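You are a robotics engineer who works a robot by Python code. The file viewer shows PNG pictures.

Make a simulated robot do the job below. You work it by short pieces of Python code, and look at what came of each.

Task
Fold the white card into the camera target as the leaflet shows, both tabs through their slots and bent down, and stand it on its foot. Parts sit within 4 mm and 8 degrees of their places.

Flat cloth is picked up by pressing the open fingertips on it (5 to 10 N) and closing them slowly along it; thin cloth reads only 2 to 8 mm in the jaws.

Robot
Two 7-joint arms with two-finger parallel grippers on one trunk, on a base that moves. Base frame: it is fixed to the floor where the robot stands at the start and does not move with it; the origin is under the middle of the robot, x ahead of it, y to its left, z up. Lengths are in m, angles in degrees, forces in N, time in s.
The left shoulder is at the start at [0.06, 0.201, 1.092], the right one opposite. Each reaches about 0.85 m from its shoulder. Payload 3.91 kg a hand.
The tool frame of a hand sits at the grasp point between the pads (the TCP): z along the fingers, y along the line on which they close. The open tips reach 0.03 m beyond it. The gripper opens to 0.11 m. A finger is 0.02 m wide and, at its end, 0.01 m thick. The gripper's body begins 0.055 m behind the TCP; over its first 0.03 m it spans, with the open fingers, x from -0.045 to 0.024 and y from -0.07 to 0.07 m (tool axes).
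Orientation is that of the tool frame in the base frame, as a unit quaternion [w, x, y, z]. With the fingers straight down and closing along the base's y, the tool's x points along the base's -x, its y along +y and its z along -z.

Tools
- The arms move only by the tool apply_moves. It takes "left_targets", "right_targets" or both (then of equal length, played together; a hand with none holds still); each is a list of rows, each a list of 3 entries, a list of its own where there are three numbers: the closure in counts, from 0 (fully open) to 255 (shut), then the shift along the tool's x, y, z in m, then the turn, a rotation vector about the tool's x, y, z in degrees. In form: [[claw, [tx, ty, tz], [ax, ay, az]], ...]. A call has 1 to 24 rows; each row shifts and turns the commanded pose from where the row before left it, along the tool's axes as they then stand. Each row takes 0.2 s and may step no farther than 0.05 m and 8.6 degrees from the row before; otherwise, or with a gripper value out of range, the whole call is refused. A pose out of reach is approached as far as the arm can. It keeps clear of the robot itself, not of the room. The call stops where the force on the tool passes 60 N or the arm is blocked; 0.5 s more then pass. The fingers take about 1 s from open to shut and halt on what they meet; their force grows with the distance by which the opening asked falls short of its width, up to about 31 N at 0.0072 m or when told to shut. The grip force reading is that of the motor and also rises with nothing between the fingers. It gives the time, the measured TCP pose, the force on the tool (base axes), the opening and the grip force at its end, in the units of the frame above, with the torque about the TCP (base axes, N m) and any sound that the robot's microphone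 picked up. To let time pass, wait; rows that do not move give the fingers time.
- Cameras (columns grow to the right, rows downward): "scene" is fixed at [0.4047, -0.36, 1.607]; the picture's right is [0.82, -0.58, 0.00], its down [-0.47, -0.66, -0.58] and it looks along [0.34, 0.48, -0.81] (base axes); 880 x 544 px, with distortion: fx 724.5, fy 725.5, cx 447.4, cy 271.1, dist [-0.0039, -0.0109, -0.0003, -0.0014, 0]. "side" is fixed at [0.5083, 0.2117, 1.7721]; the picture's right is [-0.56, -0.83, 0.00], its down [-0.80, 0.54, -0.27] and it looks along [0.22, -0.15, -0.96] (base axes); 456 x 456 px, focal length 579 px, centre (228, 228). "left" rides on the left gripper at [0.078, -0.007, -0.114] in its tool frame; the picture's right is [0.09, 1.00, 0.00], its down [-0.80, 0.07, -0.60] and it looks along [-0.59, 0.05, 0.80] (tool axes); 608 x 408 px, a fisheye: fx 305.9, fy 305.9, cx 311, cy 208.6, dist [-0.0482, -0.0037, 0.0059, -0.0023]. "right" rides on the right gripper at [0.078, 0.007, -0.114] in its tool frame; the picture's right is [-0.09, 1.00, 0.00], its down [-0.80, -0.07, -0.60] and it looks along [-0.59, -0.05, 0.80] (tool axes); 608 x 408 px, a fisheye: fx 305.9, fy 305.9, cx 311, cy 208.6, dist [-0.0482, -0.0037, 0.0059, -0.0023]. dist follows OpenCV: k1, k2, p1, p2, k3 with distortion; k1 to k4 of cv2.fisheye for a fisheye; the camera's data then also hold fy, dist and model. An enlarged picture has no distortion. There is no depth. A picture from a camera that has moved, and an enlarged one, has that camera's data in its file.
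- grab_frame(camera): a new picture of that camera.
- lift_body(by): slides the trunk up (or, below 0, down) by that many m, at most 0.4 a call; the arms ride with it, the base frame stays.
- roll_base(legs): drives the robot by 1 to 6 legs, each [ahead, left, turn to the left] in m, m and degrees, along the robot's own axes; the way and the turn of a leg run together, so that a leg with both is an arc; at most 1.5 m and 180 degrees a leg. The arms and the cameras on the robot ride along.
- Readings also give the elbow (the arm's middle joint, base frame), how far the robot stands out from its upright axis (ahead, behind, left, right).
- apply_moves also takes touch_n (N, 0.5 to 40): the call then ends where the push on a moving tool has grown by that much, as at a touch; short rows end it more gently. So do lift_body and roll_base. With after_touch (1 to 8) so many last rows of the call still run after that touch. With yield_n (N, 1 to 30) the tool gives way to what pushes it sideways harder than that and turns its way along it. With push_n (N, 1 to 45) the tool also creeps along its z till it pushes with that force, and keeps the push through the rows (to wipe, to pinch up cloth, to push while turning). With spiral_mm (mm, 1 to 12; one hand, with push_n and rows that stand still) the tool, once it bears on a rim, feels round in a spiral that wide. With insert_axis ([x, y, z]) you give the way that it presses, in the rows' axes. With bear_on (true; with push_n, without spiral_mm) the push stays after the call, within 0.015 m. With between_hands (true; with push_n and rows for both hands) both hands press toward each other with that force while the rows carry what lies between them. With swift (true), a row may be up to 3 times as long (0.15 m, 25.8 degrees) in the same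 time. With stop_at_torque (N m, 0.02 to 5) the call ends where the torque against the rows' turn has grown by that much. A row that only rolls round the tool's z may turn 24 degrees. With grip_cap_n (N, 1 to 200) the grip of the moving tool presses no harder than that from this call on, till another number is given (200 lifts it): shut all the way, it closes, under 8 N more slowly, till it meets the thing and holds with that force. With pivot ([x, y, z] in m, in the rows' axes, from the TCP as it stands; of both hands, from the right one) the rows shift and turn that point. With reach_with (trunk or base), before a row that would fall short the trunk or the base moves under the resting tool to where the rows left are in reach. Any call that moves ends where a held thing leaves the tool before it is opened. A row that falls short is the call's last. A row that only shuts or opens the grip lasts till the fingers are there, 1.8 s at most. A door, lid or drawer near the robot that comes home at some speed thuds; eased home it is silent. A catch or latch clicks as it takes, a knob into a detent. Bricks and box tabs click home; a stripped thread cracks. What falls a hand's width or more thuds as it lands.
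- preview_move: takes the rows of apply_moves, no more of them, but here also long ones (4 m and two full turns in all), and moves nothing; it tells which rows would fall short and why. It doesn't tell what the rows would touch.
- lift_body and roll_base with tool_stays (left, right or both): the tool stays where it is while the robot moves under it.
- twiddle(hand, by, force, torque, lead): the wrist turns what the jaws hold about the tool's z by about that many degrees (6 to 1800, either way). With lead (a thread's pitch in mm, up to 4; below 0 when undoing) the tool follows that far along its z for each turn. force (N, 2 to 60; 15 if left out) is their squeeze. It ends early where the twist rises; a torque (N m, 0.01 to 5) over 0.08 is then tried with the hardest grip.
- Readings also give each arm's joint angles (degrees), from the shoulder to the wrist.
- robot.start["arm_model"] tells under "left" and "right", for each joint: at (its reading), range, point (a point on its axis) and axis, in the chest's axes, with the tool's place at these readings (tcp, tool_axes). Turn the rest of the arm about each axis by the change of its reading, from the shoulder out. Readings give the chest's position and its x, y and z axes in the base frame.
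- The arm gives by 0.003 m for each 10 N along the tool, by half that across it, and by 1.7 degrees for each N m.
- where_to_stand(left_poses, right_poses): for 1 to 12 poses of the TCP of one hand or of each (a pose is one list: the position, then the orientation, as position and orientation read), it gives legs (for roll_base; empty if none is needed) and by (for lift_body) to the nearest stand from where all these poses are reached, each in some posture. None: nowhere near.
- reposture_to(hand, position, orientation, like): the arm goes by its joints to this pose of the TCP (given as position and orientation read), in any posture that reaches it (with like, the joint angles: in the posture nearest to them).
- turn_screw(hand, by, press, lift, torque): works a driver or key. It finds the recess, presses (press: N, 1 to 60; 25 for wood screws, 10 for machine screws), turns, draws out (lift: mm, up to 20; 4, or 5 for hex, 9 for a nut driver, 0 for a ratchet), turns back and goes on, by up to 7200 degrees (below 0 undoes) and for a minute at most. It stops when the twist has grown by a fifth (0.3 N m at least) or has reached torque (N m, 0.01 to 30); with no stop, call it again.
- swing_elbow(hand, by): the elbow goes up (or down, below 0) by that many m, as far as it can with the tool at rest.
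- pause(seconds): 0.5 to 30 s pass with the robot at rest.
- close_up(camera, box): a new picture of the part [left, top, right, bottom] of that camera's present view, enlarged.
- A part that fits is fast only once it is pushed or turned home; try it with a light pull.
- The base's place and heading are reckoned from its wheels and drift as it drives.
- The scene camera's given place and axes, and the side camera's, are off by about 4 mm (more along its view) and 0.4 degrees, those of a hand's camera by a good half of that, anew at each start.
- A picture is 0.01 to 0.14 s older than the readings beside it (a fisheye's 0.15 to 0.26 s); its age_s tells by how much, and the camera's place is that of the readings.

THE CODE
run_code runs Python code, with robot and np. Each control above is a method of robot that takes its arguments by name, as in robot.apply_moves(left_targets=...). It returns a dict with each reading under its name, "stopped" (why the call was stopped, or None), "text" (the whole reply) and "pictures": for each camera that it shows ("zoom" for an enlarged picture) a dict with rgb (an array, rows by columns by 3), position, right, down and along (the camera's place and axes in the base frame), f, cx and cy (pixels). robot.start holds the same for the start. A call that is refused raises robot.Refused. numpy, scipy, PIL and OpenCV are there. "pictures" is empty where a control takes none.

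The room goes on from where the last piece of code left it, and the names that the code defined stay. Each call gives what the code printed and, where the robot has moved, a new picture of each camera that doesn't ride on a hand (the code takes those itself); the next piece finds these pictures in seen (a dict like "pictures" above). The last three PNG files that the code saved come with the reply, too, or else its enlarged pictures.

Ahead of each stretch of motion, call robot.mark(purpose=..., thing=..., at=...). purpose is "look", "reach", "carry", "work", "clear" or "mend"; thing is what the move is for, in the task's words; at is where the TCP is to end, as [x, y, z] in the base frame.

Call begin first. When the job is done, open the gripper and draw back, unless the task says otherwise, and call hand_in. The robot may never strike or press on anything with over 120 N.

Request:
begin()

```text
The code runs in /workdir/runs/start0.
t: 0.0
left_position: [0.5042, 0.2668, 0.9947]
left_orientation: [-0.001, 0.0, 1.0, 0.001]
left_ft_force: [-0.3, 0.4, -0.8]
left_ft_torque: [-0.02, 0.02, -0.04]
left_opening: 0.1099
left_grip_force: 0.1
left_joint angles: [-0.9, 31.7, -5.6, 90.1, -20.2, 58.5, 6.8]
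left_elbow: [0.2384, 0.2977, 1.362]
right_position: [0.4043, -0.1837, 1.069]
right_orientation: [-0.001, -0.001, 1.0, 0.0]
right_ft_force: [0.6, -0.4, 0.1]
right_ft_torque: [0.0, 0.0, -0.03]
right_opening: 0.1098
right_grip_force: 0.1
right_joint angles: [-4.8, 14.8, 9.7, 106.4, -24.0, 66.2, 25.5]
right_elbow: [0.1428, -0.3086, 1.4006]
trunk travel left (down, up): [-0.536, 0.054]
robot x, y, heading: [-0.0002, 0.0029, 0.1]
stands out: [0.549, 0.287, 0.359, 0.376]
chest position: [0.0022, 0.0001, 1.0906]
chest axes: [[1.0, 0.0, -0.0019], [0.0, 1.0, -0.0001], [0.0019, 0.0001, 1.0]]
at 0 s; pictures: scene, side
```

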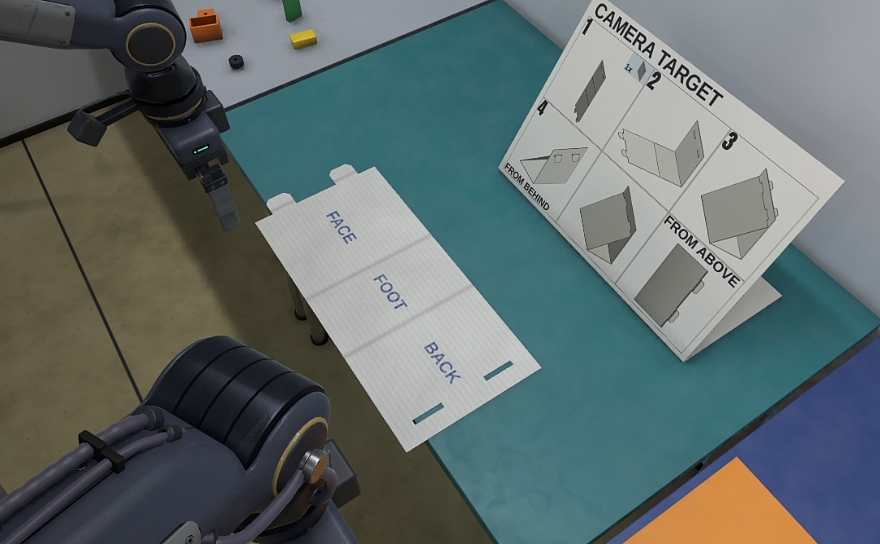

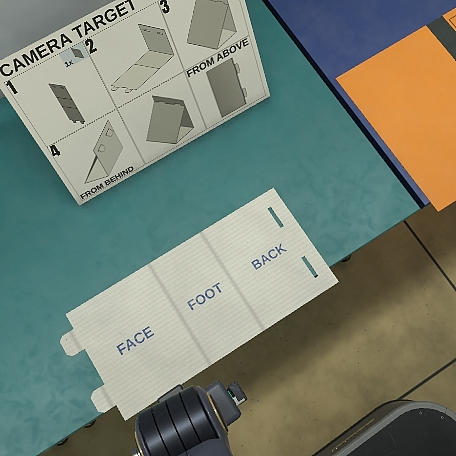

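```python
from PIL import Image
print(robot.start.keys())
for k,v in robot.start['pictures'].items():
    print(k,{a:b for a,b in v.items() if a!='rgb'})
r=robot.close_up(camera='scene',box=[490,0,690,200])
r=robot.close_up(camera='scene',box=[600,90,800,290])
r=robot.close_up(camera='scene',box=[560,170,740,350])
print(r['text'], r['pictures']['zoom']['rgb'].shape)
```

```text
dict_keys(['stopped', 'text', 't', 'left_position', 'left_orientation', 'left_ft_force', 'left_ft_torque', 'left_opening', 'left_grip_force', 'left_joint angles', 'left_elbow', 'right_position', 'right_orientation', 'right_ft_force', 'right_ft_torque', 'right_opening', 'right_grip_force', 'right_joint angles', 'right_elbow', 'trunk travel left (down, up)', 'robot x, y, heading', 'stands out', 'chest position', 'chest axes', 'pictures', 'arm_model'])
scene {'position': array([ 0.4047, -0.36  ,  1.607 ]), 'right': array([ 0.8168, -0.577 ,  0.    ]), 'down': array([-0.4689, -0.6638, -0.5826]), 'along': array([ 0.3362,  0.4759, -0.8127]), 'f': 724.5, 'cx': 447.4, 'cy': 271.1, 'fy': 725.5, 'dist': array([-0.0039, -0.0109, -0.0003, -0.0014,  0.    ]), 'model': 'radial', 'age_s': 0.115}
right {'position': array([ 0.3281, -0.1779,  1.1834]), 'right': array([8.750e-02, 9.961e-01, 2.000e-04]), 'down': array([ 0.8003, -0.0705,  0.5955]), 'along': array([ 0.5932, -0.052 , -0.8034]), 'f': 305.9, 'cx': 311.0, 'cy': 208.6, 'fy': 305.9, 'dist': array([-0.0482, -0.0037,  0.0059, -0.0023]), 'model': 'fisheye', 'age_s': 0.168}
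left {'position': array([0.4267, 0.2595, 1.109 ]), 'right': array([-8.650e-02,  9.962e-01, -5.000e-04]), 'down': array([0.8017, 0.0699, 0.5937]), 'along': array([ 0.5915,  0.0509, -0.8047]), 'f': 305.9, 'cx': 311.0, 'cy': 208.6, 'fy': 305.9, 'dist': array([-0.0482, -0.0037,  0.0059, -0.0023]), 'model': 'fisheye', 'age_s': 0.229}
side {'position': array([0.5083, 0.2117, 1.7721]), 'right': array([-0.56  , -0.8285,  0.    ]), 'down': array([-0.7979,  0.5394, -0.2693]), 'along': array([ 0.2231, -0.1508, -0.9631]), 'f': 579.4, 'cx': 228.0, 'cy': 228.0, 'age_s': 0.125}
3.01 times; it has an f, cx and cy of its own (542, 880, 3)
at 0 s; pictures: 002_zoom.png, 003_zoom.png, 004_zoom.png
```

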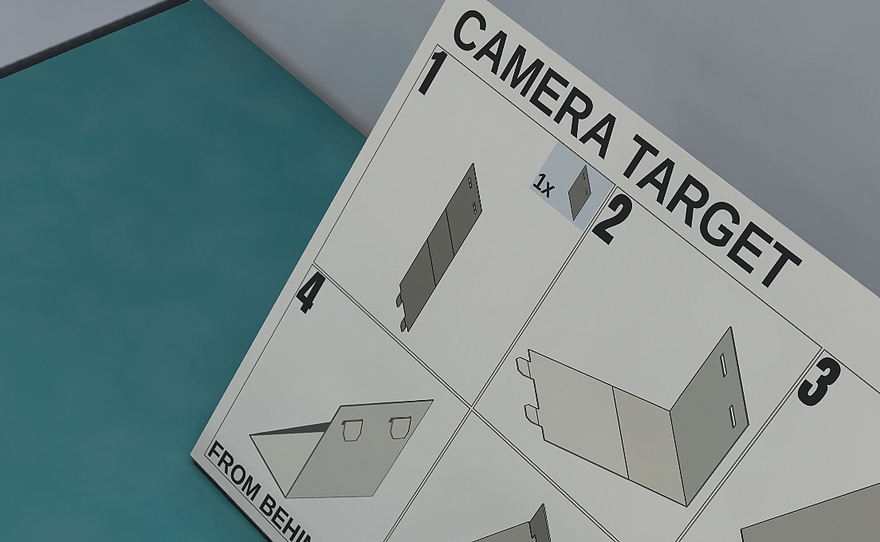

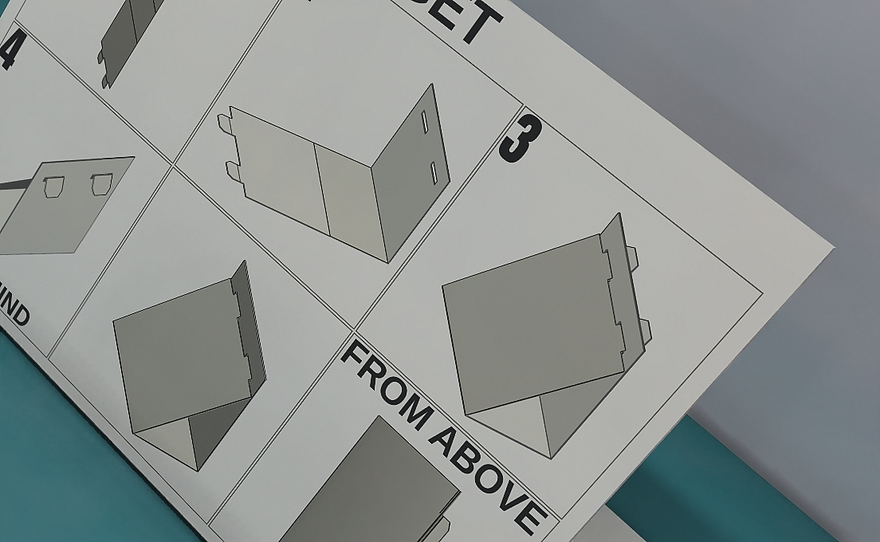

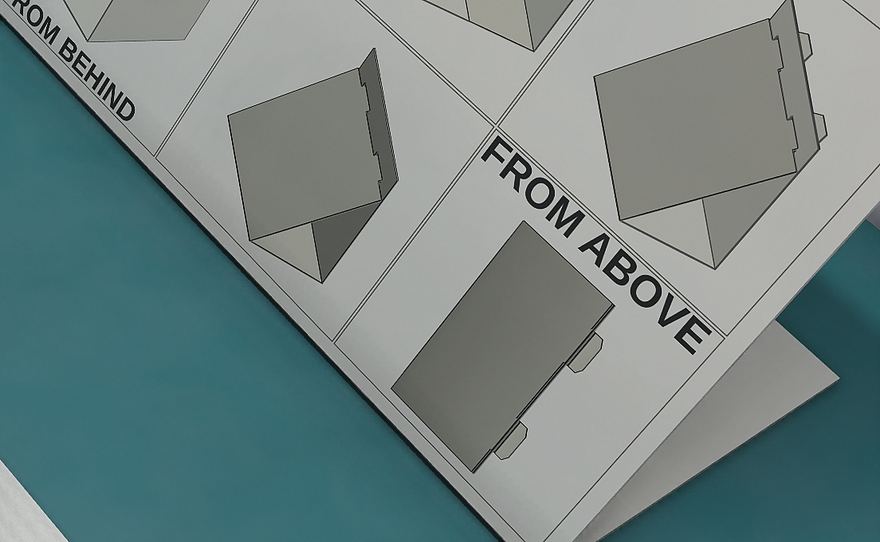

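```python
import cv2
def ray(p,u,v):
    K=np.array([[p['f'],0,p['cx']],[0,p.get('fy',p['f']),p['cy']],[0,0,1.]])
    pt=np.array([[[u,v]]],dtype=np.float64)
    m=p.get('model')
    if m=='fisheye':
        x,y=cv2.fisheye.undistortPoints(pt,K,np.array(p['dist'],float))[0,0]
    elif m=='radial':
        x,y=cv2.undistortPoints(pt,K,np.array(p['dist'],float))[0,0]
    else:
        x,y=(u-K[0,2])/K[0,0],(v-K[1,2])/K[1,1]
    d=x*np.array(p['right'])+y*np.array(p['down'])+np.array(p['along'])
    return np.array(p['position'],float),d/np.linalg.norm(d)
def proj(p,P):
    P=np.atleast_2d(np.array(P,float))
    R=np.array([p['right'],p['down'],p['along']])
    c=(P-np.array(p['position']))@R.T
    K=np.array([[p['f'],0,p['cx']],[0,p.get('fy',p['f']),p['cy']],[0,0,1.]])
    m=p.get('model')
    if m=='fisheye':
        o,_=cv2.fisheye.projectPoints(c.reshape(-1,1,3),np.zeros(3),np.zeros(3),K,np.array(p['dist'],float))
    else:
        o,_=cv2.projectPoints(c.reshape(-1,1,3),np.zeros(3),np.zeros(3),K,np.array(p['dist'],float) if m=='radial' else None)
    return o.reshape(-1,2)
def tri(obs):
    A=np.zeros((3,3));b=np.zeros(3);rs=[]
    for p,u,v in obs:
        o,d=ray(p,u,v);M=np.eye(3)-np.outer(d,d);A+=M;b+=M@o;rs.append((o,M))
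    X=np.linalg.solve(A,b)
    return X,[round(float(np.linalg.norm(M@(X-o))),4) for o,M in rs]
def onz(p,u,v,z):
    o,d=ray(p,u,v);return o+d*(z-o[2])/d[2]
S=robot.start['pictures']
z=robot.close_up(camera='scene',box=[480,0,870,380])['pictures']['zoom']
print({a:b for a,b in z.items() if a!='rgb'}, z['rgb'].shape)
Image.fromarray(z['rgb']).save('a.png')
Image.fromarray(S['left']['rgb']).save('b.png')
Image.fromarray(S['right']['rgb']).save('c.png')
```

```text
{'position': array([ 0.4047, -0.36  ,  1.607 ]), 'right': array([ 0.8168, -0.577 ,  0.    ]), 'down': array([-0.4689, -0.6638, -0.5826]), 'along': array([ 0.3362,  0.4759, -0.8127]), 'f': 1029.1, 'cx': 241.4, 'cy': 386.6, 'age_s': 0.115} (542, 880, 3)
at 0 s; pictures: a.png, b.png, c.png
```

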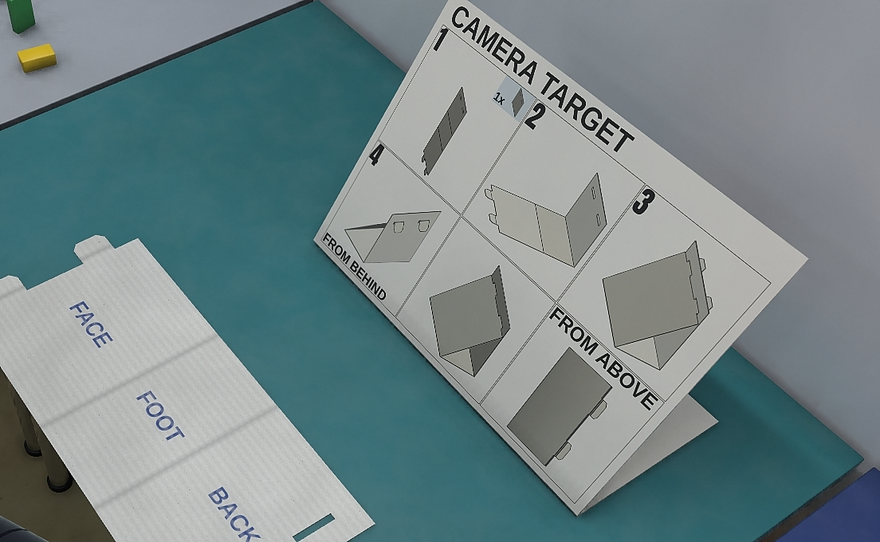

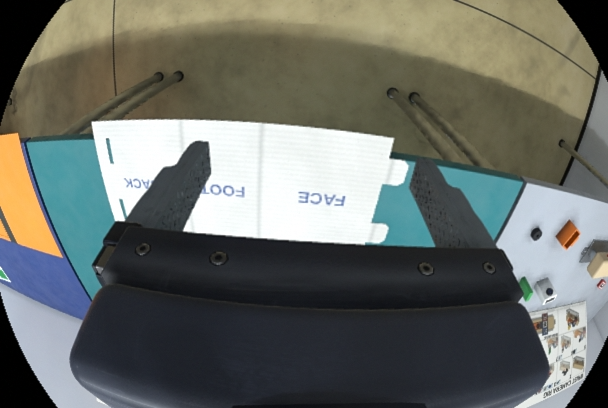

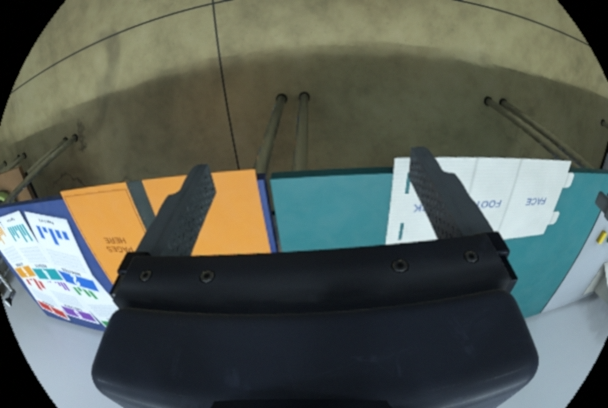

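```python
sc=S['scene']
corn=[(591,-1),(844,181),(684,360),(498,168)]
def scene_to_zoom(z,u,v):
    o,d=ray(sc,u,v);return proj(z,o+d)[0]
W,H=1500,1080
out=np.zeros((H,W,3),np.uint8)
for box in ([490,0,700,130],[490,100,700,230],[640,40,850,170],[640,140,850,270],[540,190,750,320],[600,240,810,370]):
    z=robot.close_up(camera='scene',box=box)['pictures']['zoom']
    src=np.float32([scene_to_zoom(z,*c) for c in corn])
    M=cv2.getPerspectiveTransform(src,np.float32([[0,0],[W,0],[W,H],[0,H]]))
    w=cv2.warpPerspective(z['rgb'],M,(W,H),flags=cv2.INTER_CUBIC)
    m=cv2.warpPerspective(np.ones(z['rgb'].shape[:2],np.uint8),M,(W,H),flags=cv2.INTER_NEAREST)
    m=cv2.erode(m,np.ones((7,7),np.uint8))>0
    out[m]=w[m]
Image.fromarray(out).save('leaf.png')
```

```text
at 0 s; pictures: leaf.png
```

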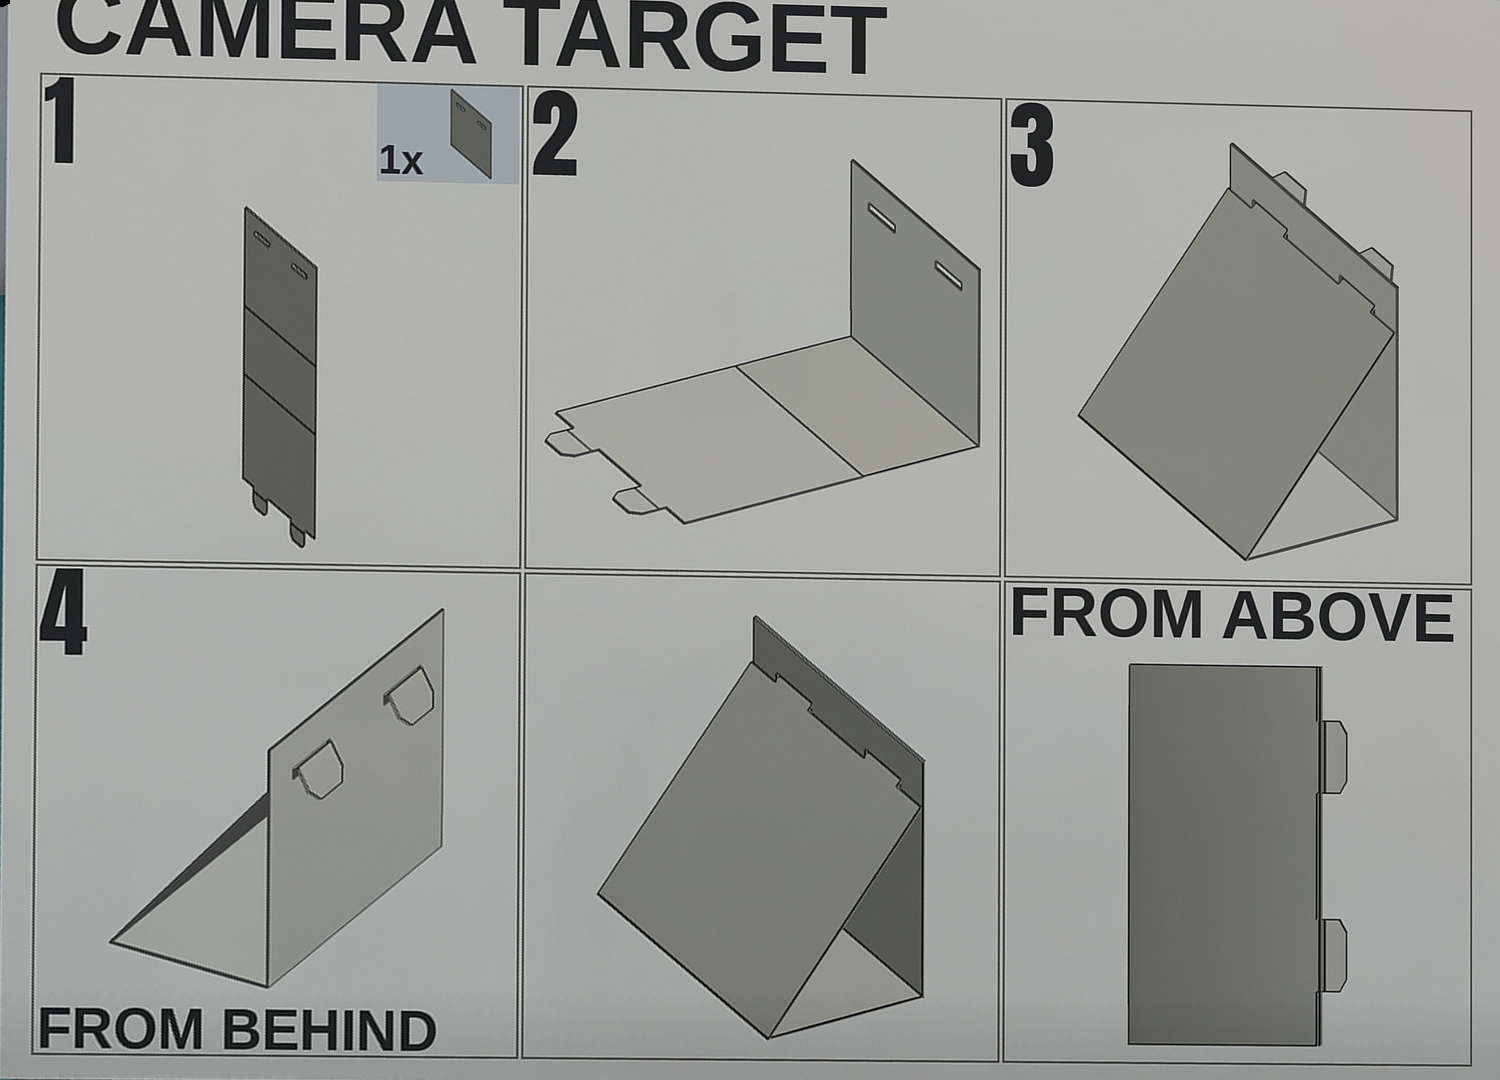

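```python
z1=robot.close_up(camera='scene',box=[245,150,395,243])['pictures']['zoom']
z2=robot.close_up(camera='scene',box=[390,350,555,455])['pictures']['zoom']
z3=robot.close_up(camera='scene',box=[280,225,500,365])['pictures']['zoom']
```

```text
at 0 s; pictures: 012_zoom.png, 013_zoom.png, 014_zoom.png
```

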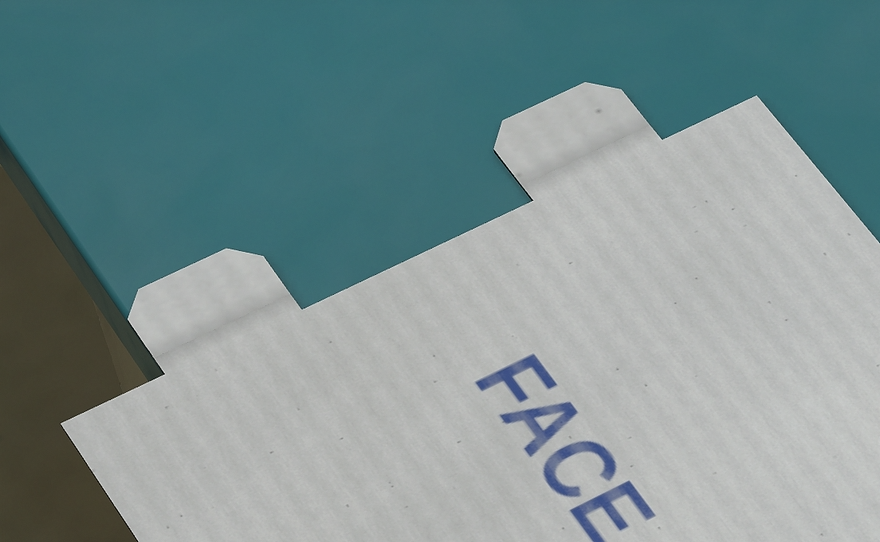

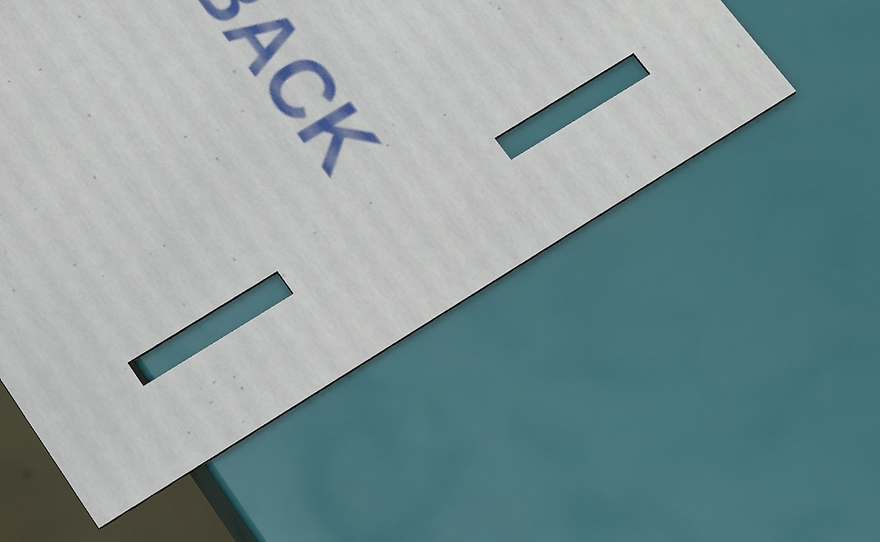

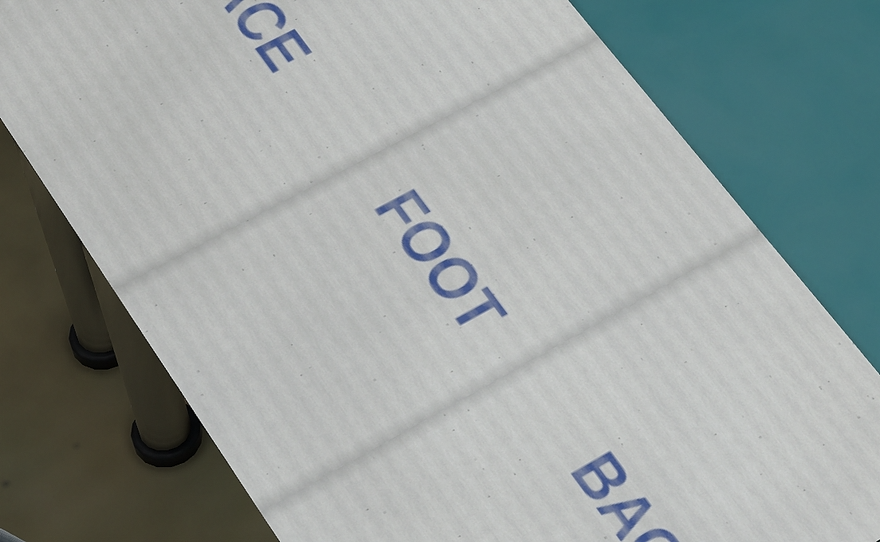

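```python
y1=robot.close_up(camera='side',box=[40,300,170,430])['pictures']['zoom']
y2=robot.close_up(camera='side',box=[240,175,360,295])['pictures']['zoom']
y3=robot.close_up(camera='side',box=[130,215,290,375])['pictures']['zoom']
print(y1['rgb'].shape)
```

```text
(456, 456, 3)
at 0 s; pictures: 015_zoom.png, 016_zoom.png, 017_zoom.png
```

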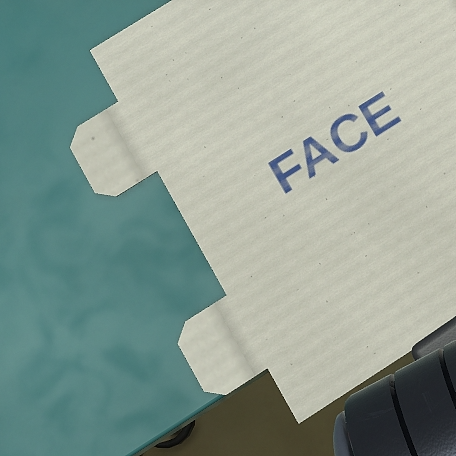

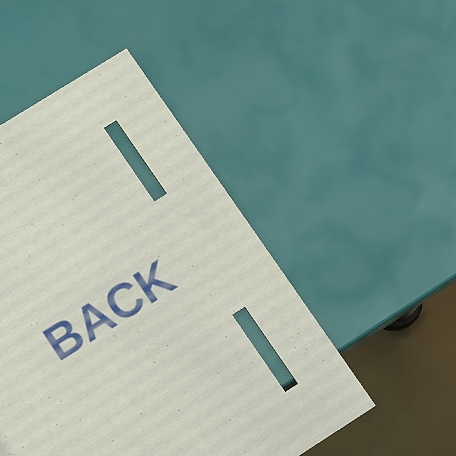

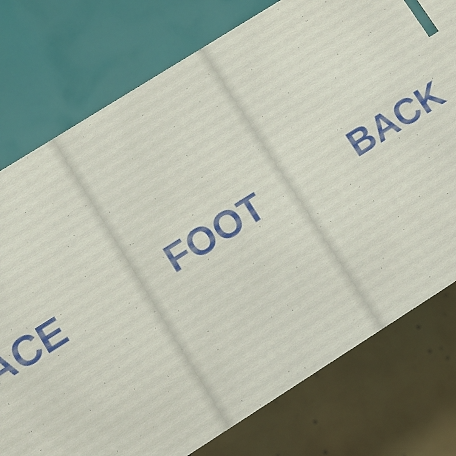

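```python
np.set_printoptions(precision=4,suppress=True,linewidth=160)
pts={
'face_far':[(z1,757,96),(y1,90.5,50)],
'face_near':[(z1,61,424),(y1,299,423.5)],
'tabF_root_far':[(z1,662,140),(y1,118.5,101)],
'tabF_root_near':[(z1,533,201),(y1,158,171.5)],
'tabN_root_far':[(z1,302,309.5),(y1,227,295)],
'tabN_root_near':[(z1,164,374),(y1,269,369.5)],
'tabF_tip_far':[(z1,585,82),(y1,77,125)],
'tabF_tip_near':[(z1,502,121),(y1,70,148)],
'tabN_tip_far':[(z1,226,248.5),(y1,185,320)],
'back_far':[(z2,795,91),(y2,126.5,49)],
'back_near':[(z2,99,527),(y2,375,405)],
'slotF_a':[(z2,633.5,54),(y2,104.5,128)],
'slotF_b':[(z2,650,74),(y2,117,120.5)],
'slotF_c':[(z2,511,159.5),(y2,167,194)],
'slotF_d':[(z2,495,138.5),(y2,154.5,201)],
'slotN_a':[(z2,277.5,271),(y2,232,315)],
'slotN_b':[(z2,293,293),(y2,245,307)],
'slotN_c':[(z2,143,386),(y2,298,384)],
'slotN_d':[(z2,128,363),(y2,285,392)],
'cr1_far':[(z3,600,37),(y3,54,139)],
'cr1_near':[(z3,114,291),(y3,230,429)],
'cr2_far':[(z3,761,231),(y3,204,47)],
'cr2_near':[(z3,260,512),(y3,382,329)],
}
for k,o in pts.items():
    X,e=tri(o);print(k,X,e)
```

```text
face_far [0.7759 0.3742 0.7576] [0.0036, 0.0036]
face_near [0.5668 0.3804 0.7566] [0.0036, 0.0036]
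tabF_root_far [0.7461 0.3753 0.7575] [0.0034, 0.0034]
tabF_root_near [0.7058 0.3764 0.7574] [0.0037, 0.0037]
tabN_root_far [0.6365 0.3784 0.7572] [0.0036, 0.0036]
tabN_root_near [0.596  0.3793 0.7576] [0.0038, 0.0038]
tabF_tip_far [0.7407 0.3972 0.7672] [0.001, 0.001]
tabF_tip_near [0.728  0.4093 0.754 ] [0.009, 0.009]
tabN_tip_far [0.6322 0.4002 0.7665] [0.001, 0.001]
back_far [ 0.7636 -0.0611  0.7574] [0.0033, 0.0033]
back_near [ 0.555  -0.0554  0.7568] [0.0032, 0.0032]
slotF_a [ 0.7366 -0.0289  0.7573] [0.0033, 0.0033]
slotF_b [ 0.7363 -0.0361  0.7577] [0.0034, 0.0034]
slotF_c [ 0.6928 -0.0347  0.7571] [0.0034, 0.0034]
slotF_d [ 0.6932 -0.0277  0.7571] [0.0033, 0.0033]
slotN_a [ 0.6273 -0.0256  0.7566] [0.0034, 0.0034]
slotN_b [ 0.6269 -0.0328  0.7571] [0.0034, 0.0034]
slotN_c [ 0.5832 -0.0317  0.7567] [0.0034, 0.0034]
slotN_d [ 0.5836 -0.0244  0.7563] [0.0034, 0.0034]
cr1_far [0.7711 0.2061 0.758 ] [0.0038, 0.0038]
cr1_near [0.5619 0.2129 0.7555] [0.0038, 0.0038]
cr2_far [0.7672 0.0957 0.7607] [0.0033, 0.0033]
cr2_near [0.5591 0.1034 0.756 ] [0.0034, 0.0034]
at 0 s; pictures: none, as the robot has not moved
```

```python
l1=robot.close_up(camera='left',box=[260,110,440,250])['pictures']['zoom']
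l2=robot.close_up(camera='left',box=[80,105,280,240])['pictures']['zoom']
r1=robot.close_up(camera='right',box=[380,135,590,255])['pictures']['zoom']
for z in (l1,l2,r1): print({a:b for a,b in z.items() if a!='rgb'}, z['rgb'].shape)
```

```text
{'position': array([0.4267, 0.2595, 1.109 ]), 'right': array([-0.0865,  0.9962, -0.0005]), 'down': array([0.8017, 0.0699, 0.5937]), 'along': array([ 0.5915,  0.0509, -0.8047]), 'f': 935.2, 'cx': 164.1, 'cy': 404.9, 'age_s': 0.229} (608, 608, 3)
{'position': array([0.4267, 0.2595, 1.109 ]), 'right': array([-0.0865,  0.9962, -0.0005]), 'down': array([0.8017, 0.0699, 0.5937]), 'along': array([ 0.5915,  0.0509, -0.8047]), 'f': 637.2, 'cx': 673.0, 'cy': 411.9, 'age_s': 0.229} (608, 608, 3)
{'position': array([ 0.3281, -0.1779,  1.1834]), 'right': array([0.0875, 0.9961, 0.0002]), 'down': array([ 0.8003, -0.0705,  0.5955]), 'along': array([ 0.5932, -0.052 , -0.8034]), 'f': 488.8, 'cx': -112.7, 'cy': 340.5, 'age_s': 0.168} (608, 608, 3)
at 0 s; pictures: 018_zoom.png, 019_zoom.png, 020_zoom.png
```

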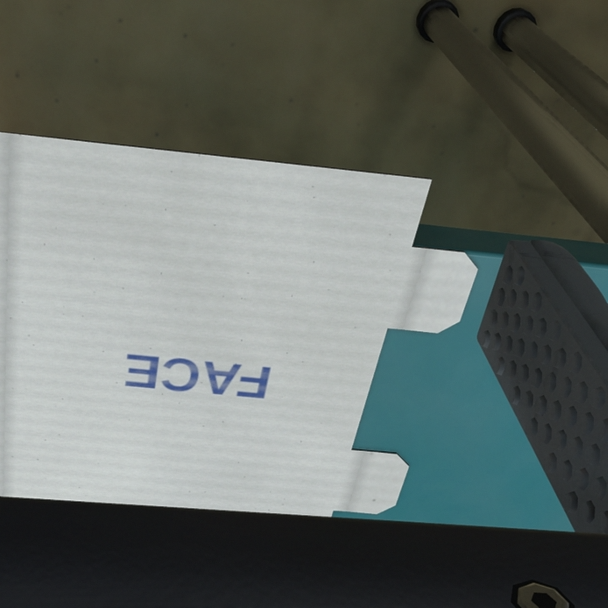

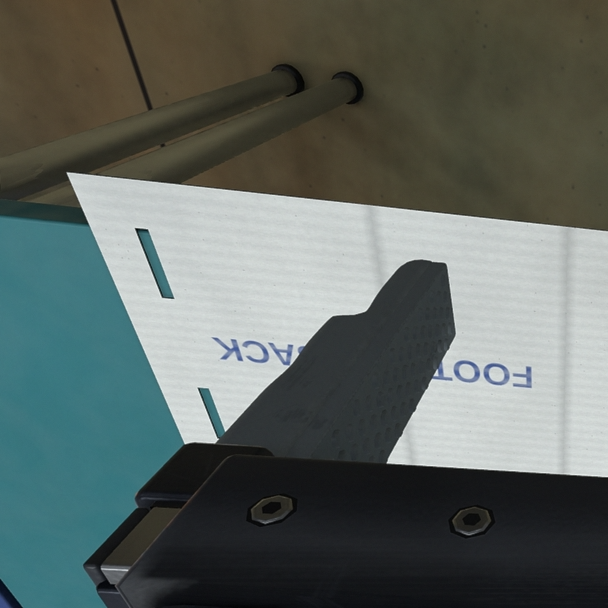

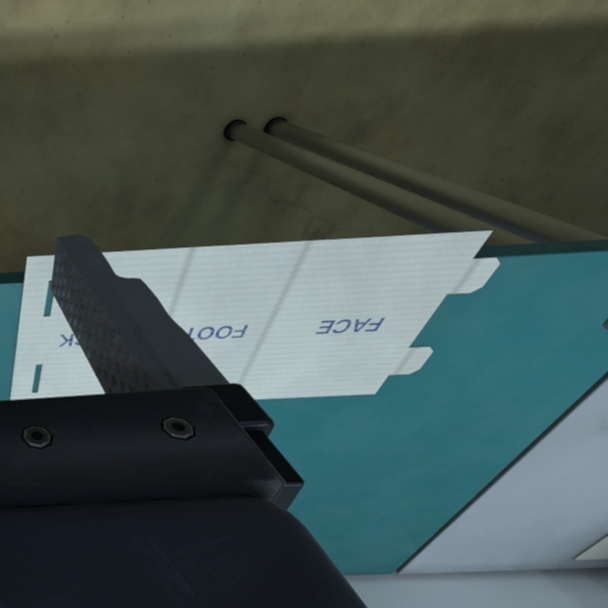

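```python
from scipy.optimize import least_squares
from scipy.spatial.transform import Rotation as Rot
for z in (z1,z2,z3): z['cam']='scene'
for z in (y1,y2,y3): z['cam']='side'
for z in (l1,l2): z['cam']='left'
r1['cam']='right'
P={k:list(v) for k,v in pts.items() if 'tip' not in k and 'cr' not in k}
P['face_near']+=[(l1,432,179.5),(r1,493,230.5)]
P['face_far']+=[(r1,377,394)]
P['tabN_root_near']+=[(l1,412.5,246.5),(r1,474,258)]
P['tabN_root_far']+=[(l1,388,328.5),(r1,448,294)]
P['tabF_root_near']+=[(l1,352,449),(r1,411,347)]
P['tabF_root_far']+=[(l1,333,511)]
P['back_near']+=[(l2,66.5,172),(r1,26.5,256.5)]
P['slotN_c']+=[(l2,135,228)];P['slotN_d']+=[(l2,148,229.5)];P['slotN_a']+=[(l2,174,298.5)];P['slotN_b']+=[(l2,162,297.5)]
P['slotF_c']+=[(l2,198,387.5)];P['slotF_d']+=[(l2,209,388.5)]
P['tF1']=[(z1,585,82),(y1,70,148)]
P['tF2']=[(z1,502,121),(y1,95,194),(l1,409,467)]
P['tF0']=[(z1,622,90),(y1,77,125)]
P['tF3']=[(z1,494,149),(y1,116,196),(l1,397,452)]
P['tN1']=[(z1,226,248.5),(y1,178,344),(l1,460,321)]
P['tN2']=[(z1,139,289),(y1,205,392),(l1,477.5,269)]
P['tN0']=[(z1,264,257),(y1,185,320),(l1,438,333)]
P['tN3']=[(z1,127.5,320),(y1,226,394),(l1,465,252)]
cams=['scene','side','left','right']
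sig={'scene':([.004,.004,.006],.4),'side':([.004,.004,.006],.4),'left':([.0024]*3,.24),'right':([.0024]*3,.24)}
def corr(p,c):
    q=dict(p);R=np.array([p['right'],p['down'],p['along']],float)
    q['position']=np.array(p['position'])+R.T@c[:3]
    R2=(R.T@Rot.from_rotvec(c[3:]).as_matrix()).T
    q['right'],q['down'],q['along']=R2
    return q
keys=list(P)
def res(x):
    C={c:x[6*i:6*i+6] for i,c in enumerate(cams)}
    zt=x[24];XY=x[25:].reshape(-1,2);o=[]
    for k,xy in zip(keys,XY):
        for p,u,v in P[k]:
            o+=list((proj(corr(p,C[p['cam']]),[xy[0],xy[1],zt])[0]-[u,v])/1.0)
    for c in cams:
        o+=list(C[c][:3]/np.array(sig[c][0])*1.5)+list(np.degrees(C[c][3:])/sig[c][1]*1.5)
    return np.array(o)
x0=np.r_[np.zeros(24),0.757,np.concatenate([tri(P[k])[0][:2] for k in keys])]
s=least_squares(res,x0,x_scale=0.001)
cov=np.linalg.inv(s.jac.T@s.jac);sd=np.sqrt(np.diag(cov))
print('z',s.x[24],sd[24],'rms',np.sqrt(np.mean(s.fun**2)),sd[25:27])
CAL={c:s.x[6*i:6*i+6] for i,c in enumerate(cams)}
for c in cams: print(c,CAL[c][:3],np.degrees(CAL[c][3:]))
ZT=s.x[24]
XY=dict(zip(keys,s.x[25:].reshape(-1,2)))
def C_(p): return corr(p,CAL[p['cam']])
for k in ('cr1_far','cr1_near','cr2_far','cr2_near'):
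    a=[onz(C_(p),u,v,ZT)[:2] for p,u,v in pts[k]];XY[k]=np.mean(a,0);print(k,a)
ex=(XY['face_far']-XY['face_near'])+(XY['back_far']-XY['back_near']);ex/=np.linalg.norm(ex)
ey=(XY['face_far']-XY['back_far'])+(XY['face_near']-XY['back_near']);ey/=np.linalg.norm(ey)
print(ex,ey)
for k,v in XY.items(): d=v-XY['back_near'];print(k,v,round(d@ex*1000,1),round(d@ey*1000,1))
print('table edge',[onz(C_(p),u,v,ZT-0.001) for p,u,v in [(z1,0,128),(z1,127,316),(z2,209,463),(z2,265,540),(y2,340,349),(y2,455,274),(l1,500,254),(l2,0,216),(l2,85,223)]])
sc['cam']='scene'
print('leaflet foot',[onz(C_(sc),u,v,ZT) for u,v in [(498,168),(684,360),(781,296)]])
print('table corners',[onz(C_(sc),u,v,ZT) for u,v in [(222,110),(503,0),(880,320),(580,543)]])
```

```text
z 0.7539233610700724 0.0023108560255553565 rms 0.44426128674616033 [0.0021 0.002 ]
scene [ 0.0012  0.0006 -0.0024] [-0.202  -0.1463 -0.0236]
side [-0.0002 -0.001   0.0008] [ 0.1729  0.0302 -0.081 ]
left [-0.0008 -0.0005  0.0012] [0.018  0.0638 0.0461]
right [ 0.0014 -0.0001 -0.0015] [0.1144 0.1532 0.0995]
cr1_far [array([0.7724, 0.2049]), array([0.7715, 0.2044])]
cr1_near [array([0.5618, 0.2098]), array([0.5614, 0.2108])]
cr2_far [array([0.7695, 0.0956]), array([0.7689, 0.0932])]
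cr2_near [array([0.559 , 0.1006]), array([0.5591, 0.1011])]
[ 0.9997 -0.0251] [0.0259 0.9997]
face_far [0.7762 0.3731] 210.2 437.0
face_near [0.5663 0.3783] 0.3 436.8
tabF_root_far [0.7463 0.3739] 180.3 437.1
tabF_root_near [0.7058 0.375 ] 139.8 437.2
tabN_root_far [0.6364 0.3768] 70.3 437.1
tabN_root_near [0.5959 0.3778] 29.8 437.1
back_far [ 0.7648 -0.0637] 209.7 0.1
back_near [ 0.5551 -0.0584] 0.0 0.0
slotF_a [ 0.7376 -0.0314] 181.7 31.7
slotF_b [ 0.7374 -0.0385] 181.7 24.6
slotF_c [ 0.6936 -0.0373] 137.9 24.7
slotF_d [ 0.6939 -0.0302] 138.1 31.7
slotN_a [ 0.6277 -0.0285] 71.8 31.8
slotN_b [ 0.6275 -0.0356] 71.8 24.7
slotN_c [ 0.5836 -0.0345] 27.9 24.7
slotN_d [ 0.5839 -0.0273] 28.0 31.8
tF1 [0.74   0.4051] 173.2 468.1
tF2 [0.7139 0.4056] 147.1 468.0
tF0 [0.7471 0.3967] 180.5 459.9
tF3 [0.7067 0.3977] 140.1 459.9
tN1 [0.6299 0.4077] 63.1 467.9
tN2 [0.604  0.4082] 37.2 467.7
tN0 [0.637  0.3994] 70.4 459.7
tN3 [0.5968 0.4004] 30.2 459.7
cr1_far [0.7719 0.2047] 210.2 268.6
cr1_near [0.5616 0.2103] -0.3 268.8
cr2_far [0.7692 0.0944] 210.2 158.3
cr2_near [0.559  0.1008] -0.1 159.3
table edge [array([0.6   , 0.4841, 0.7529]), array([0.5975, 0.4026, 0.7529]), array([ 0.5858, -0.0598,  0.7529]), array([ 0.5859, -0.0834,  0.7529]), array([ 0.5861, -0.0611,  0.7529]), array([ 0.5847, -0.1283,  0.7529]), array([0.5968, 0.4158, 0.7529]), array([ 0.5836, -0.1079,  0.7529]), array([ 0.5837, -0.0621,  0.7529])]
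leaflet foot [array([0.9372, 0.2556, 0.7539]), array([ 0.9276, -0.1646,  0.7539]), array([ 1.1146, -0.1718,  0.7539])]
table corners [array([0.6322, 0.6374, 0.7539]), array([1.2207, 0.609 , 0.7539]), array([ 1.1958, -0.2779,  0.7539]), array([ 0.6581, -0.2634,  0.7539])]
at 0 s; pictures: none, as the robot has not moved
```

```python
import json
am=robot.start['arm_model']
for h in am:
    print(h, am[h])
# orthophoto of the tabs
O=np.r_[XY['back_near'],ZT]
ang=(np.arctan2(ex[1],ex[0])+np.arctan2(-ey[0],ey[1]))/2
EA=np.array([np.cos(ang),np.sin(ang),0]);EB=np.array([-np.sin(ang),np.cos(ang),0]);EZ=np.array([0,0,1.])
def prof(p,a0,a1,b0,b1):
    bs=np.arange(b0,b1,0.25);A=np.linspace(a0,a1,40);g=cv2.cvtColor(p['rgb'],cv2.COLOR_RGB2GRAY).astype(np.float32);o=[]
    for b in bs:
        uv=proj(C_(p),O+np.outer(A,EA)/1000+b*EB/1000).astype(np.float32)
        o.append(cv2.remap(g,uv[:,0][None],uv[:,1][None],cv2.INTER_LINEAR).mean())
    o=np.array(o);w=np.clip(np.percentile(o,70)-o-3,0,None)
    return bs[o.argmin()],(w*bs).sum()/w.sum()
print('tab crease',prof(z1,35,65,432,458),prof(z1,145,175,432,458),prof(y1,35,65,432,458),prof(y1,145,175,432,458))
print('cr1',prof(z3,10,200,255,283),prof(y3,10,200,255,283))
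print('cr2',prof(z3,10,200,147,171),prof(y3,10,200,147,171))
za=robot.close_up(camera='scene',box=[610,235,755,335])['pictures']['zoom']
zb=robot.close_up(camera='scene',box=[490,120,630,205])['pictures']['zoom']
zc=robot.close_up(camera='scene',box=[50,20,300,240])['pictures']['zoom']
```

```text
left {'at': [-0.87, 31.68, -5.56, 90.15, -20.16, 58.49, 6.81], 'range': [[-129.0, 129.0], [-84.0, 118.0], [-147.0, 147.0], [2.0, 152.0], [-164.0, 164.0], [-115.0, 115.0], [-172.0, 172.0]], 'point': [[0.0582, 0.1461, -0.1508], [0.058, 0.2013, 0.0004], [0.1111, 0.2301, 0.0818], [0.2349, 0.2973, 0.2718], [0.3196, 0.2873, 0.2199], [0.4995, 0.2658, 0.1095], [0.4997, 0.2658, 0.0395]], 'axis': [[-0.0017, 0.3428, 0.9394], [0.0159, 0.9393, -0.3427], [-0.5236, -0.2842, -0.8032], [-0.0667, 0.9535, -0.2939], [-0.848, 0.1011, 0.5203], [0.1186, 0.9929, 0.0004], [-0.0027, -0.0001, 1.0]], 'slides': [False, False, False, False, False, False, False], 'tcp': [0.5001, 0.2658, -0.0955], 'tool_axes': [[-1.0, 0.0001, -0.0027], [0.0001, 1.0, 0.0001], [0.0027, 0.0001, -1.0]]}
right {'at': [-4.77, 14.76, 9.7, 106.4, -24.03, 66.16, 25.47], 'range': [[-129.0, 129.0], [-84.0, 118.0], [-147.0, 147.0], [2.0, 152.0], [-164.0, 164.0], [-115.0, 115.0], [-172.0, 172.0]], 'point': [[0.0582, -0.1463, -0.1509], [0.058, -0.2015, 0.0003], [0.0835, -0.2331, 0.0932], [0.1432, -0.3069, 0.31], [0.2258, -0.2676, 0.2698], [0.4012, -0.1842, 0.1846], [0.4014, -0.1841, 0.1146]], 'axis': [[0.0017, 0.343, -0.9393], [-0.0838, 0.9361, 0.3417], [0.2522, -0.3118, 0.9161], [-0.2451, 0.8952, 0.3722], [0.8269, 0.3935, -0.4018], [-0.43, 0.9028, -0.0009], [0.0027, 0.0003, -1.0]], 'slides': [False, False, False, False, False, False, False], 'tcp': [0.4017, -0.1841, -0.0204], 'tool_axes': [[-1.0, 0.0, -0.0027], [0.0, 1.0, 0.0003], [0.0027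, 0.0003, -1.0]]}
tab crease (np.float64(443.75), np.float64(443.7619082707606)) (np.float64(444.25), np.float64(444.65118949347084)) (np.float64(443.75), np.float64(443.7312559880994)) (np.float64(444.25), np.float64(444.5308175044882))
cr1 (np.float64(269.0), np.float64(268.8488401569397)) (np.float64(269.0), np.float64(268.7806927339275))
cr2 (np.float64(159.25), np.float64(159.25042004561416)) (np.float64(159.0), np.float64(159.0756555240219))
at 0 s; pictures: 021_zoom.png, 022_zoom.png, 023_zoom.png
```

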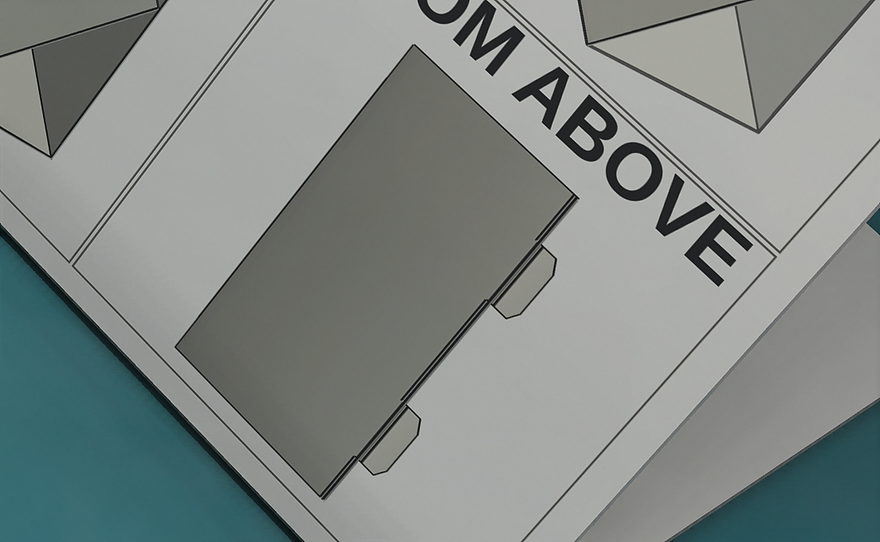

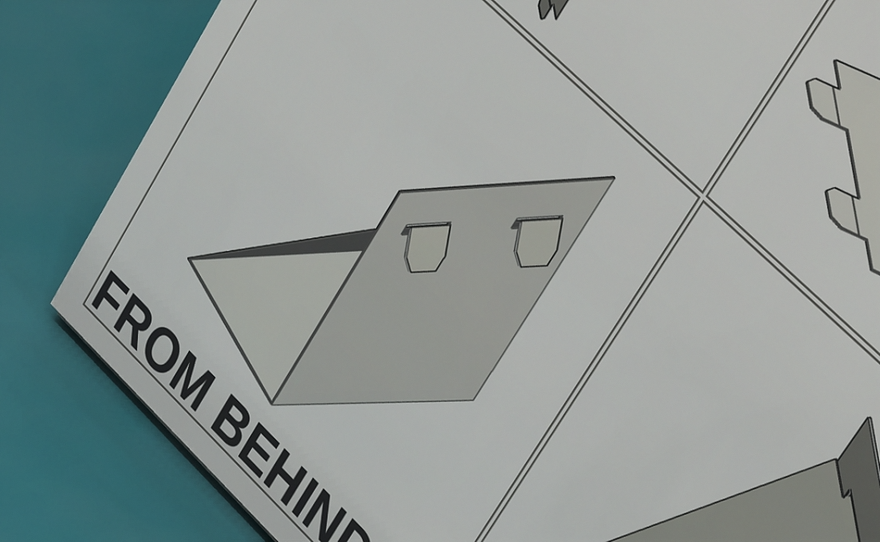

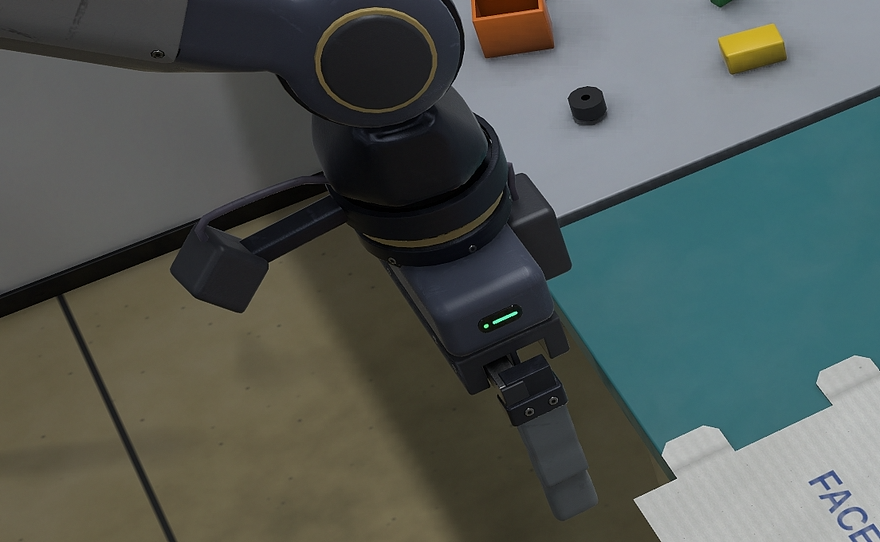

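```python
# leaflet: tab reach from above
M=cv2.getPerspectiveTransform(np.float32([[414,45],[578,198],[324,499],[176,347]]),np.float32([[-0.5,0],[110.5,0],[110.5,210],[-0.5,210]]))
print(cv2.perspectiveTransform(np.float32([[[556.5,259],[554,276],[521,314],[507,319],[543,246],[492,305],[420,419],[418,436],[388,471],[374,475],[407,406],[361,462]]]),M)[0].round(1))
from scipy.spatial.transform import Slerp
def q2R(q): return Rot.from_quat([q[1],q[2],q[3],q[0]]).as_matrix()
def R2q(R): q=Rot.from_matrix(R).as_quat();return [q[3],q[0],q[1],q[2]]
def fk(h,q,chest):
    m=am[h];R=np.eye(3);t=np.zeros(3);J=[]
    for i in range(7):
        p=np.array(m['point'][i]);a=np.array(m['axis'][i]);a=a/np.linalg.norm(a)
        J.append((R@p+t+chest,R@a))
        Ri=Rot.from_rotvec(a*np.radians(q[i]-m['at'][i])).as_matrix()
        t=R@(p-Ri@p)+t;R=R@Ri
    return R@np.array(m['tcp'])+t+chest,R@np.array(m['tool_axes']).T,J
st=robot.start
CMD={h:(np.array(st[h+'_position']),q2R(st[h+'_orientation'])) for h in('left','right')}
def row(A,B,claw):
    return [int(claw),[float(x) for x in A[1].T@(B[0]-A[0])],[float(x) for x in np.degrees(Rot.from_matrix(A[1].T@B[1]).as_rotvec())]]
def rows(A,poses,claws):
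    o=[]
    if np.isscalar(claws): claws=[claws]*len(poses)
    for B,c in zip(poses,claws): o.append(row(A,B,c));A=B
    return o
B2,B1=0.159,0.269
def cp(a,b,z=0): return O+a*EA+b*EB+z*EZ
def grasp(h,s,psi,a_tip=0.020,dz=-0.0005):
    # fingertip middle at distance s from the crease; psi: fingers point toward the crease
    ec=EB if h=='right' else -EB
    tip=cp(a_tip,B2 if h=='right' else B1,dz)-s*ec
    z=np.cos(np.radians(psi))*EA+np.sin(np.radians(psi))*ec
    x=-np.sin(np.radians(psi))*EA+np.cos(np.radians(psi))*ec
    return tip-0.03*z,np.c_[x,np.cross(z,x),z]
def fold(h,G,th,dz=-0.0005):
    c=cp(0,B2 if h=='right' else B1,dz)
    R=Rot.from_rotvec((-EA if h=='right' else EA)*np.radians(th)).as_matrix()
    return c+R@(G[0]-c),R@G[1]
GR=grasp('right',0.135,25);GL=grasp('left',0.07,0)
print(GR,GL,fold('right',GR,90),fold('left',GL,130))
pr=robot.preview_move(left_targets=rows(CMD['left'],[GL],180),right_targets=rows(CMD['right'],[GR],180))
print(pr)
```

```text
[[121.6  30. ]
 [126.   37.1]
 [125.8  63.1]
 [122.2  70. ]
 [112.5  29.9]
 [112.1  70.2]
 [121.4 140.6]
 [126.1 148. ]
 [126.1 173.3]
 [122.  180.4]
 [112.2 140.6]
 [112.7 180.5]]
(array([ 0.5482, -0.0469,  0.7534]), array([[-0.3994,  0.    ,  0.9168],
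       [ 0.9168, -0.    ,  0.3994],
       [ 0.    ,  1.    ,  0.    ]])) (array([0.5538, 0.2807, 0.7534]), array([[-0.0255,  0.    ,  0.9997],
       [-0.9997,  0.    , -0.0255],
       [-0.    , -1.    ,  0.    ]])) (array([0.552 , 0.1007, 0.9011]), array([[-0.4225,  0.0255,  0.906 ],
       [ 0.0108,  0.9997, -0.0231],
       [-0.9063, -0.    , -0.4226]])) (array([0.5508, 0.1658, 0.807 ]), array([[ 0.0164,  0.0195,  0.9997],
       [ 0.6426,  0.7658, -0.0255],
       [-0.766 ,  0.6428, -0.    ]]))
{'stopped': None, 'text': 'every row is in reach', 'every row is in reach': '', 'pictures': {}}
at 0 s; pictures: scene, side
```

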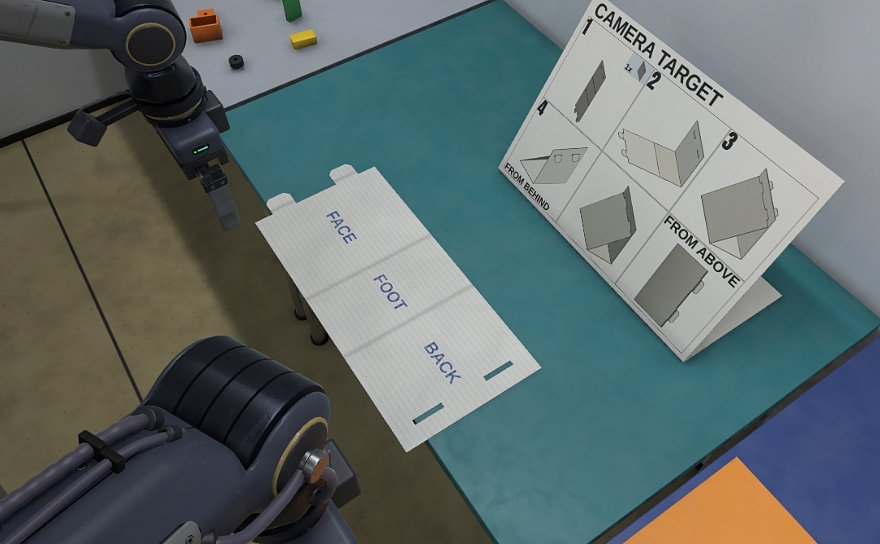

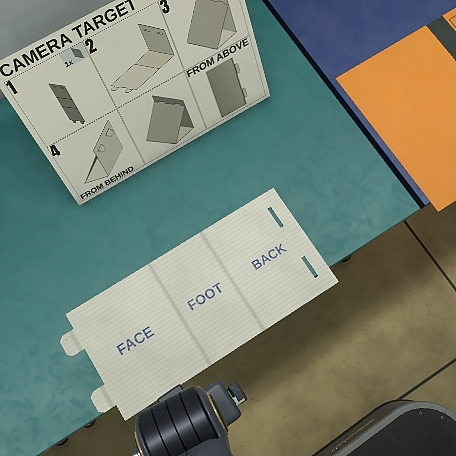

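```python
def back_off(G,d): return (G[0]-d*EA,G[1])
def seq(GR,GL,over=115):
    A=[(0,0),(30,0),(60,0),(90,0),(over,0),(90,10),(66,30),(62,60),(62,90),(62,120),(62,143),(68,143),(80,136),(91,130)]
    R=[back_off(GR,.05)]+[fold('right',GR,a) for a,b in A]
    L=[back_off(GL,.05)]+[fold('left',GL,b) for a,b in A]
    return L,R
for sR,pR,sL,pL in [(.135,25,.07,0),(.135,25,.05,0),(.135,25,.09,0),(.135,25,.11,0),(.14,0,.05,0),(.14,15,.07,0),(.13,35,.09,0),(.13,35,.11,0)]:
    L,R=seq(grasp('right',sR,pR),grasp('left',sL,pL))
    try:
        pr=robot.preview_move(left_targets=rows(CMD['left'],L,255),right_targets=rows(CMD['right'],R,255))
        print(sR,pR,sL,pL,pr['text'])
    except Exception as e: print(e)
```

```text
0.135 25 0.07 0 every row is in reach
0.135 25 0.05 0 every row is in reach
0.135 25 0.09 0 every row is in reach
0.135 25 0.11 0 left hand would fall short: row 15 (row 15: the arm would meet the other arm; short by 0.009 m and 5.0 degrees; another posture of the arm reaches the last pose; with reach_with the robot looks for a place from which the rows are in reach)
right hand would fall short: row 15 (row 15: the arm would meet the other arm; short by 0.008 m and 3.0 degrees; another posture of the arm reaches the last pose; with reach_with the robot looks for a place from which the rows are in reach)
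0.14 0 0.05 0 every row is in reach
0.14 15 0.07 0 every row is in reach
0.13 35 0.09 0 every row is in reach
0.13 35 0.11 0 every row is in reach
at 0 s; pictures: scene, side
```

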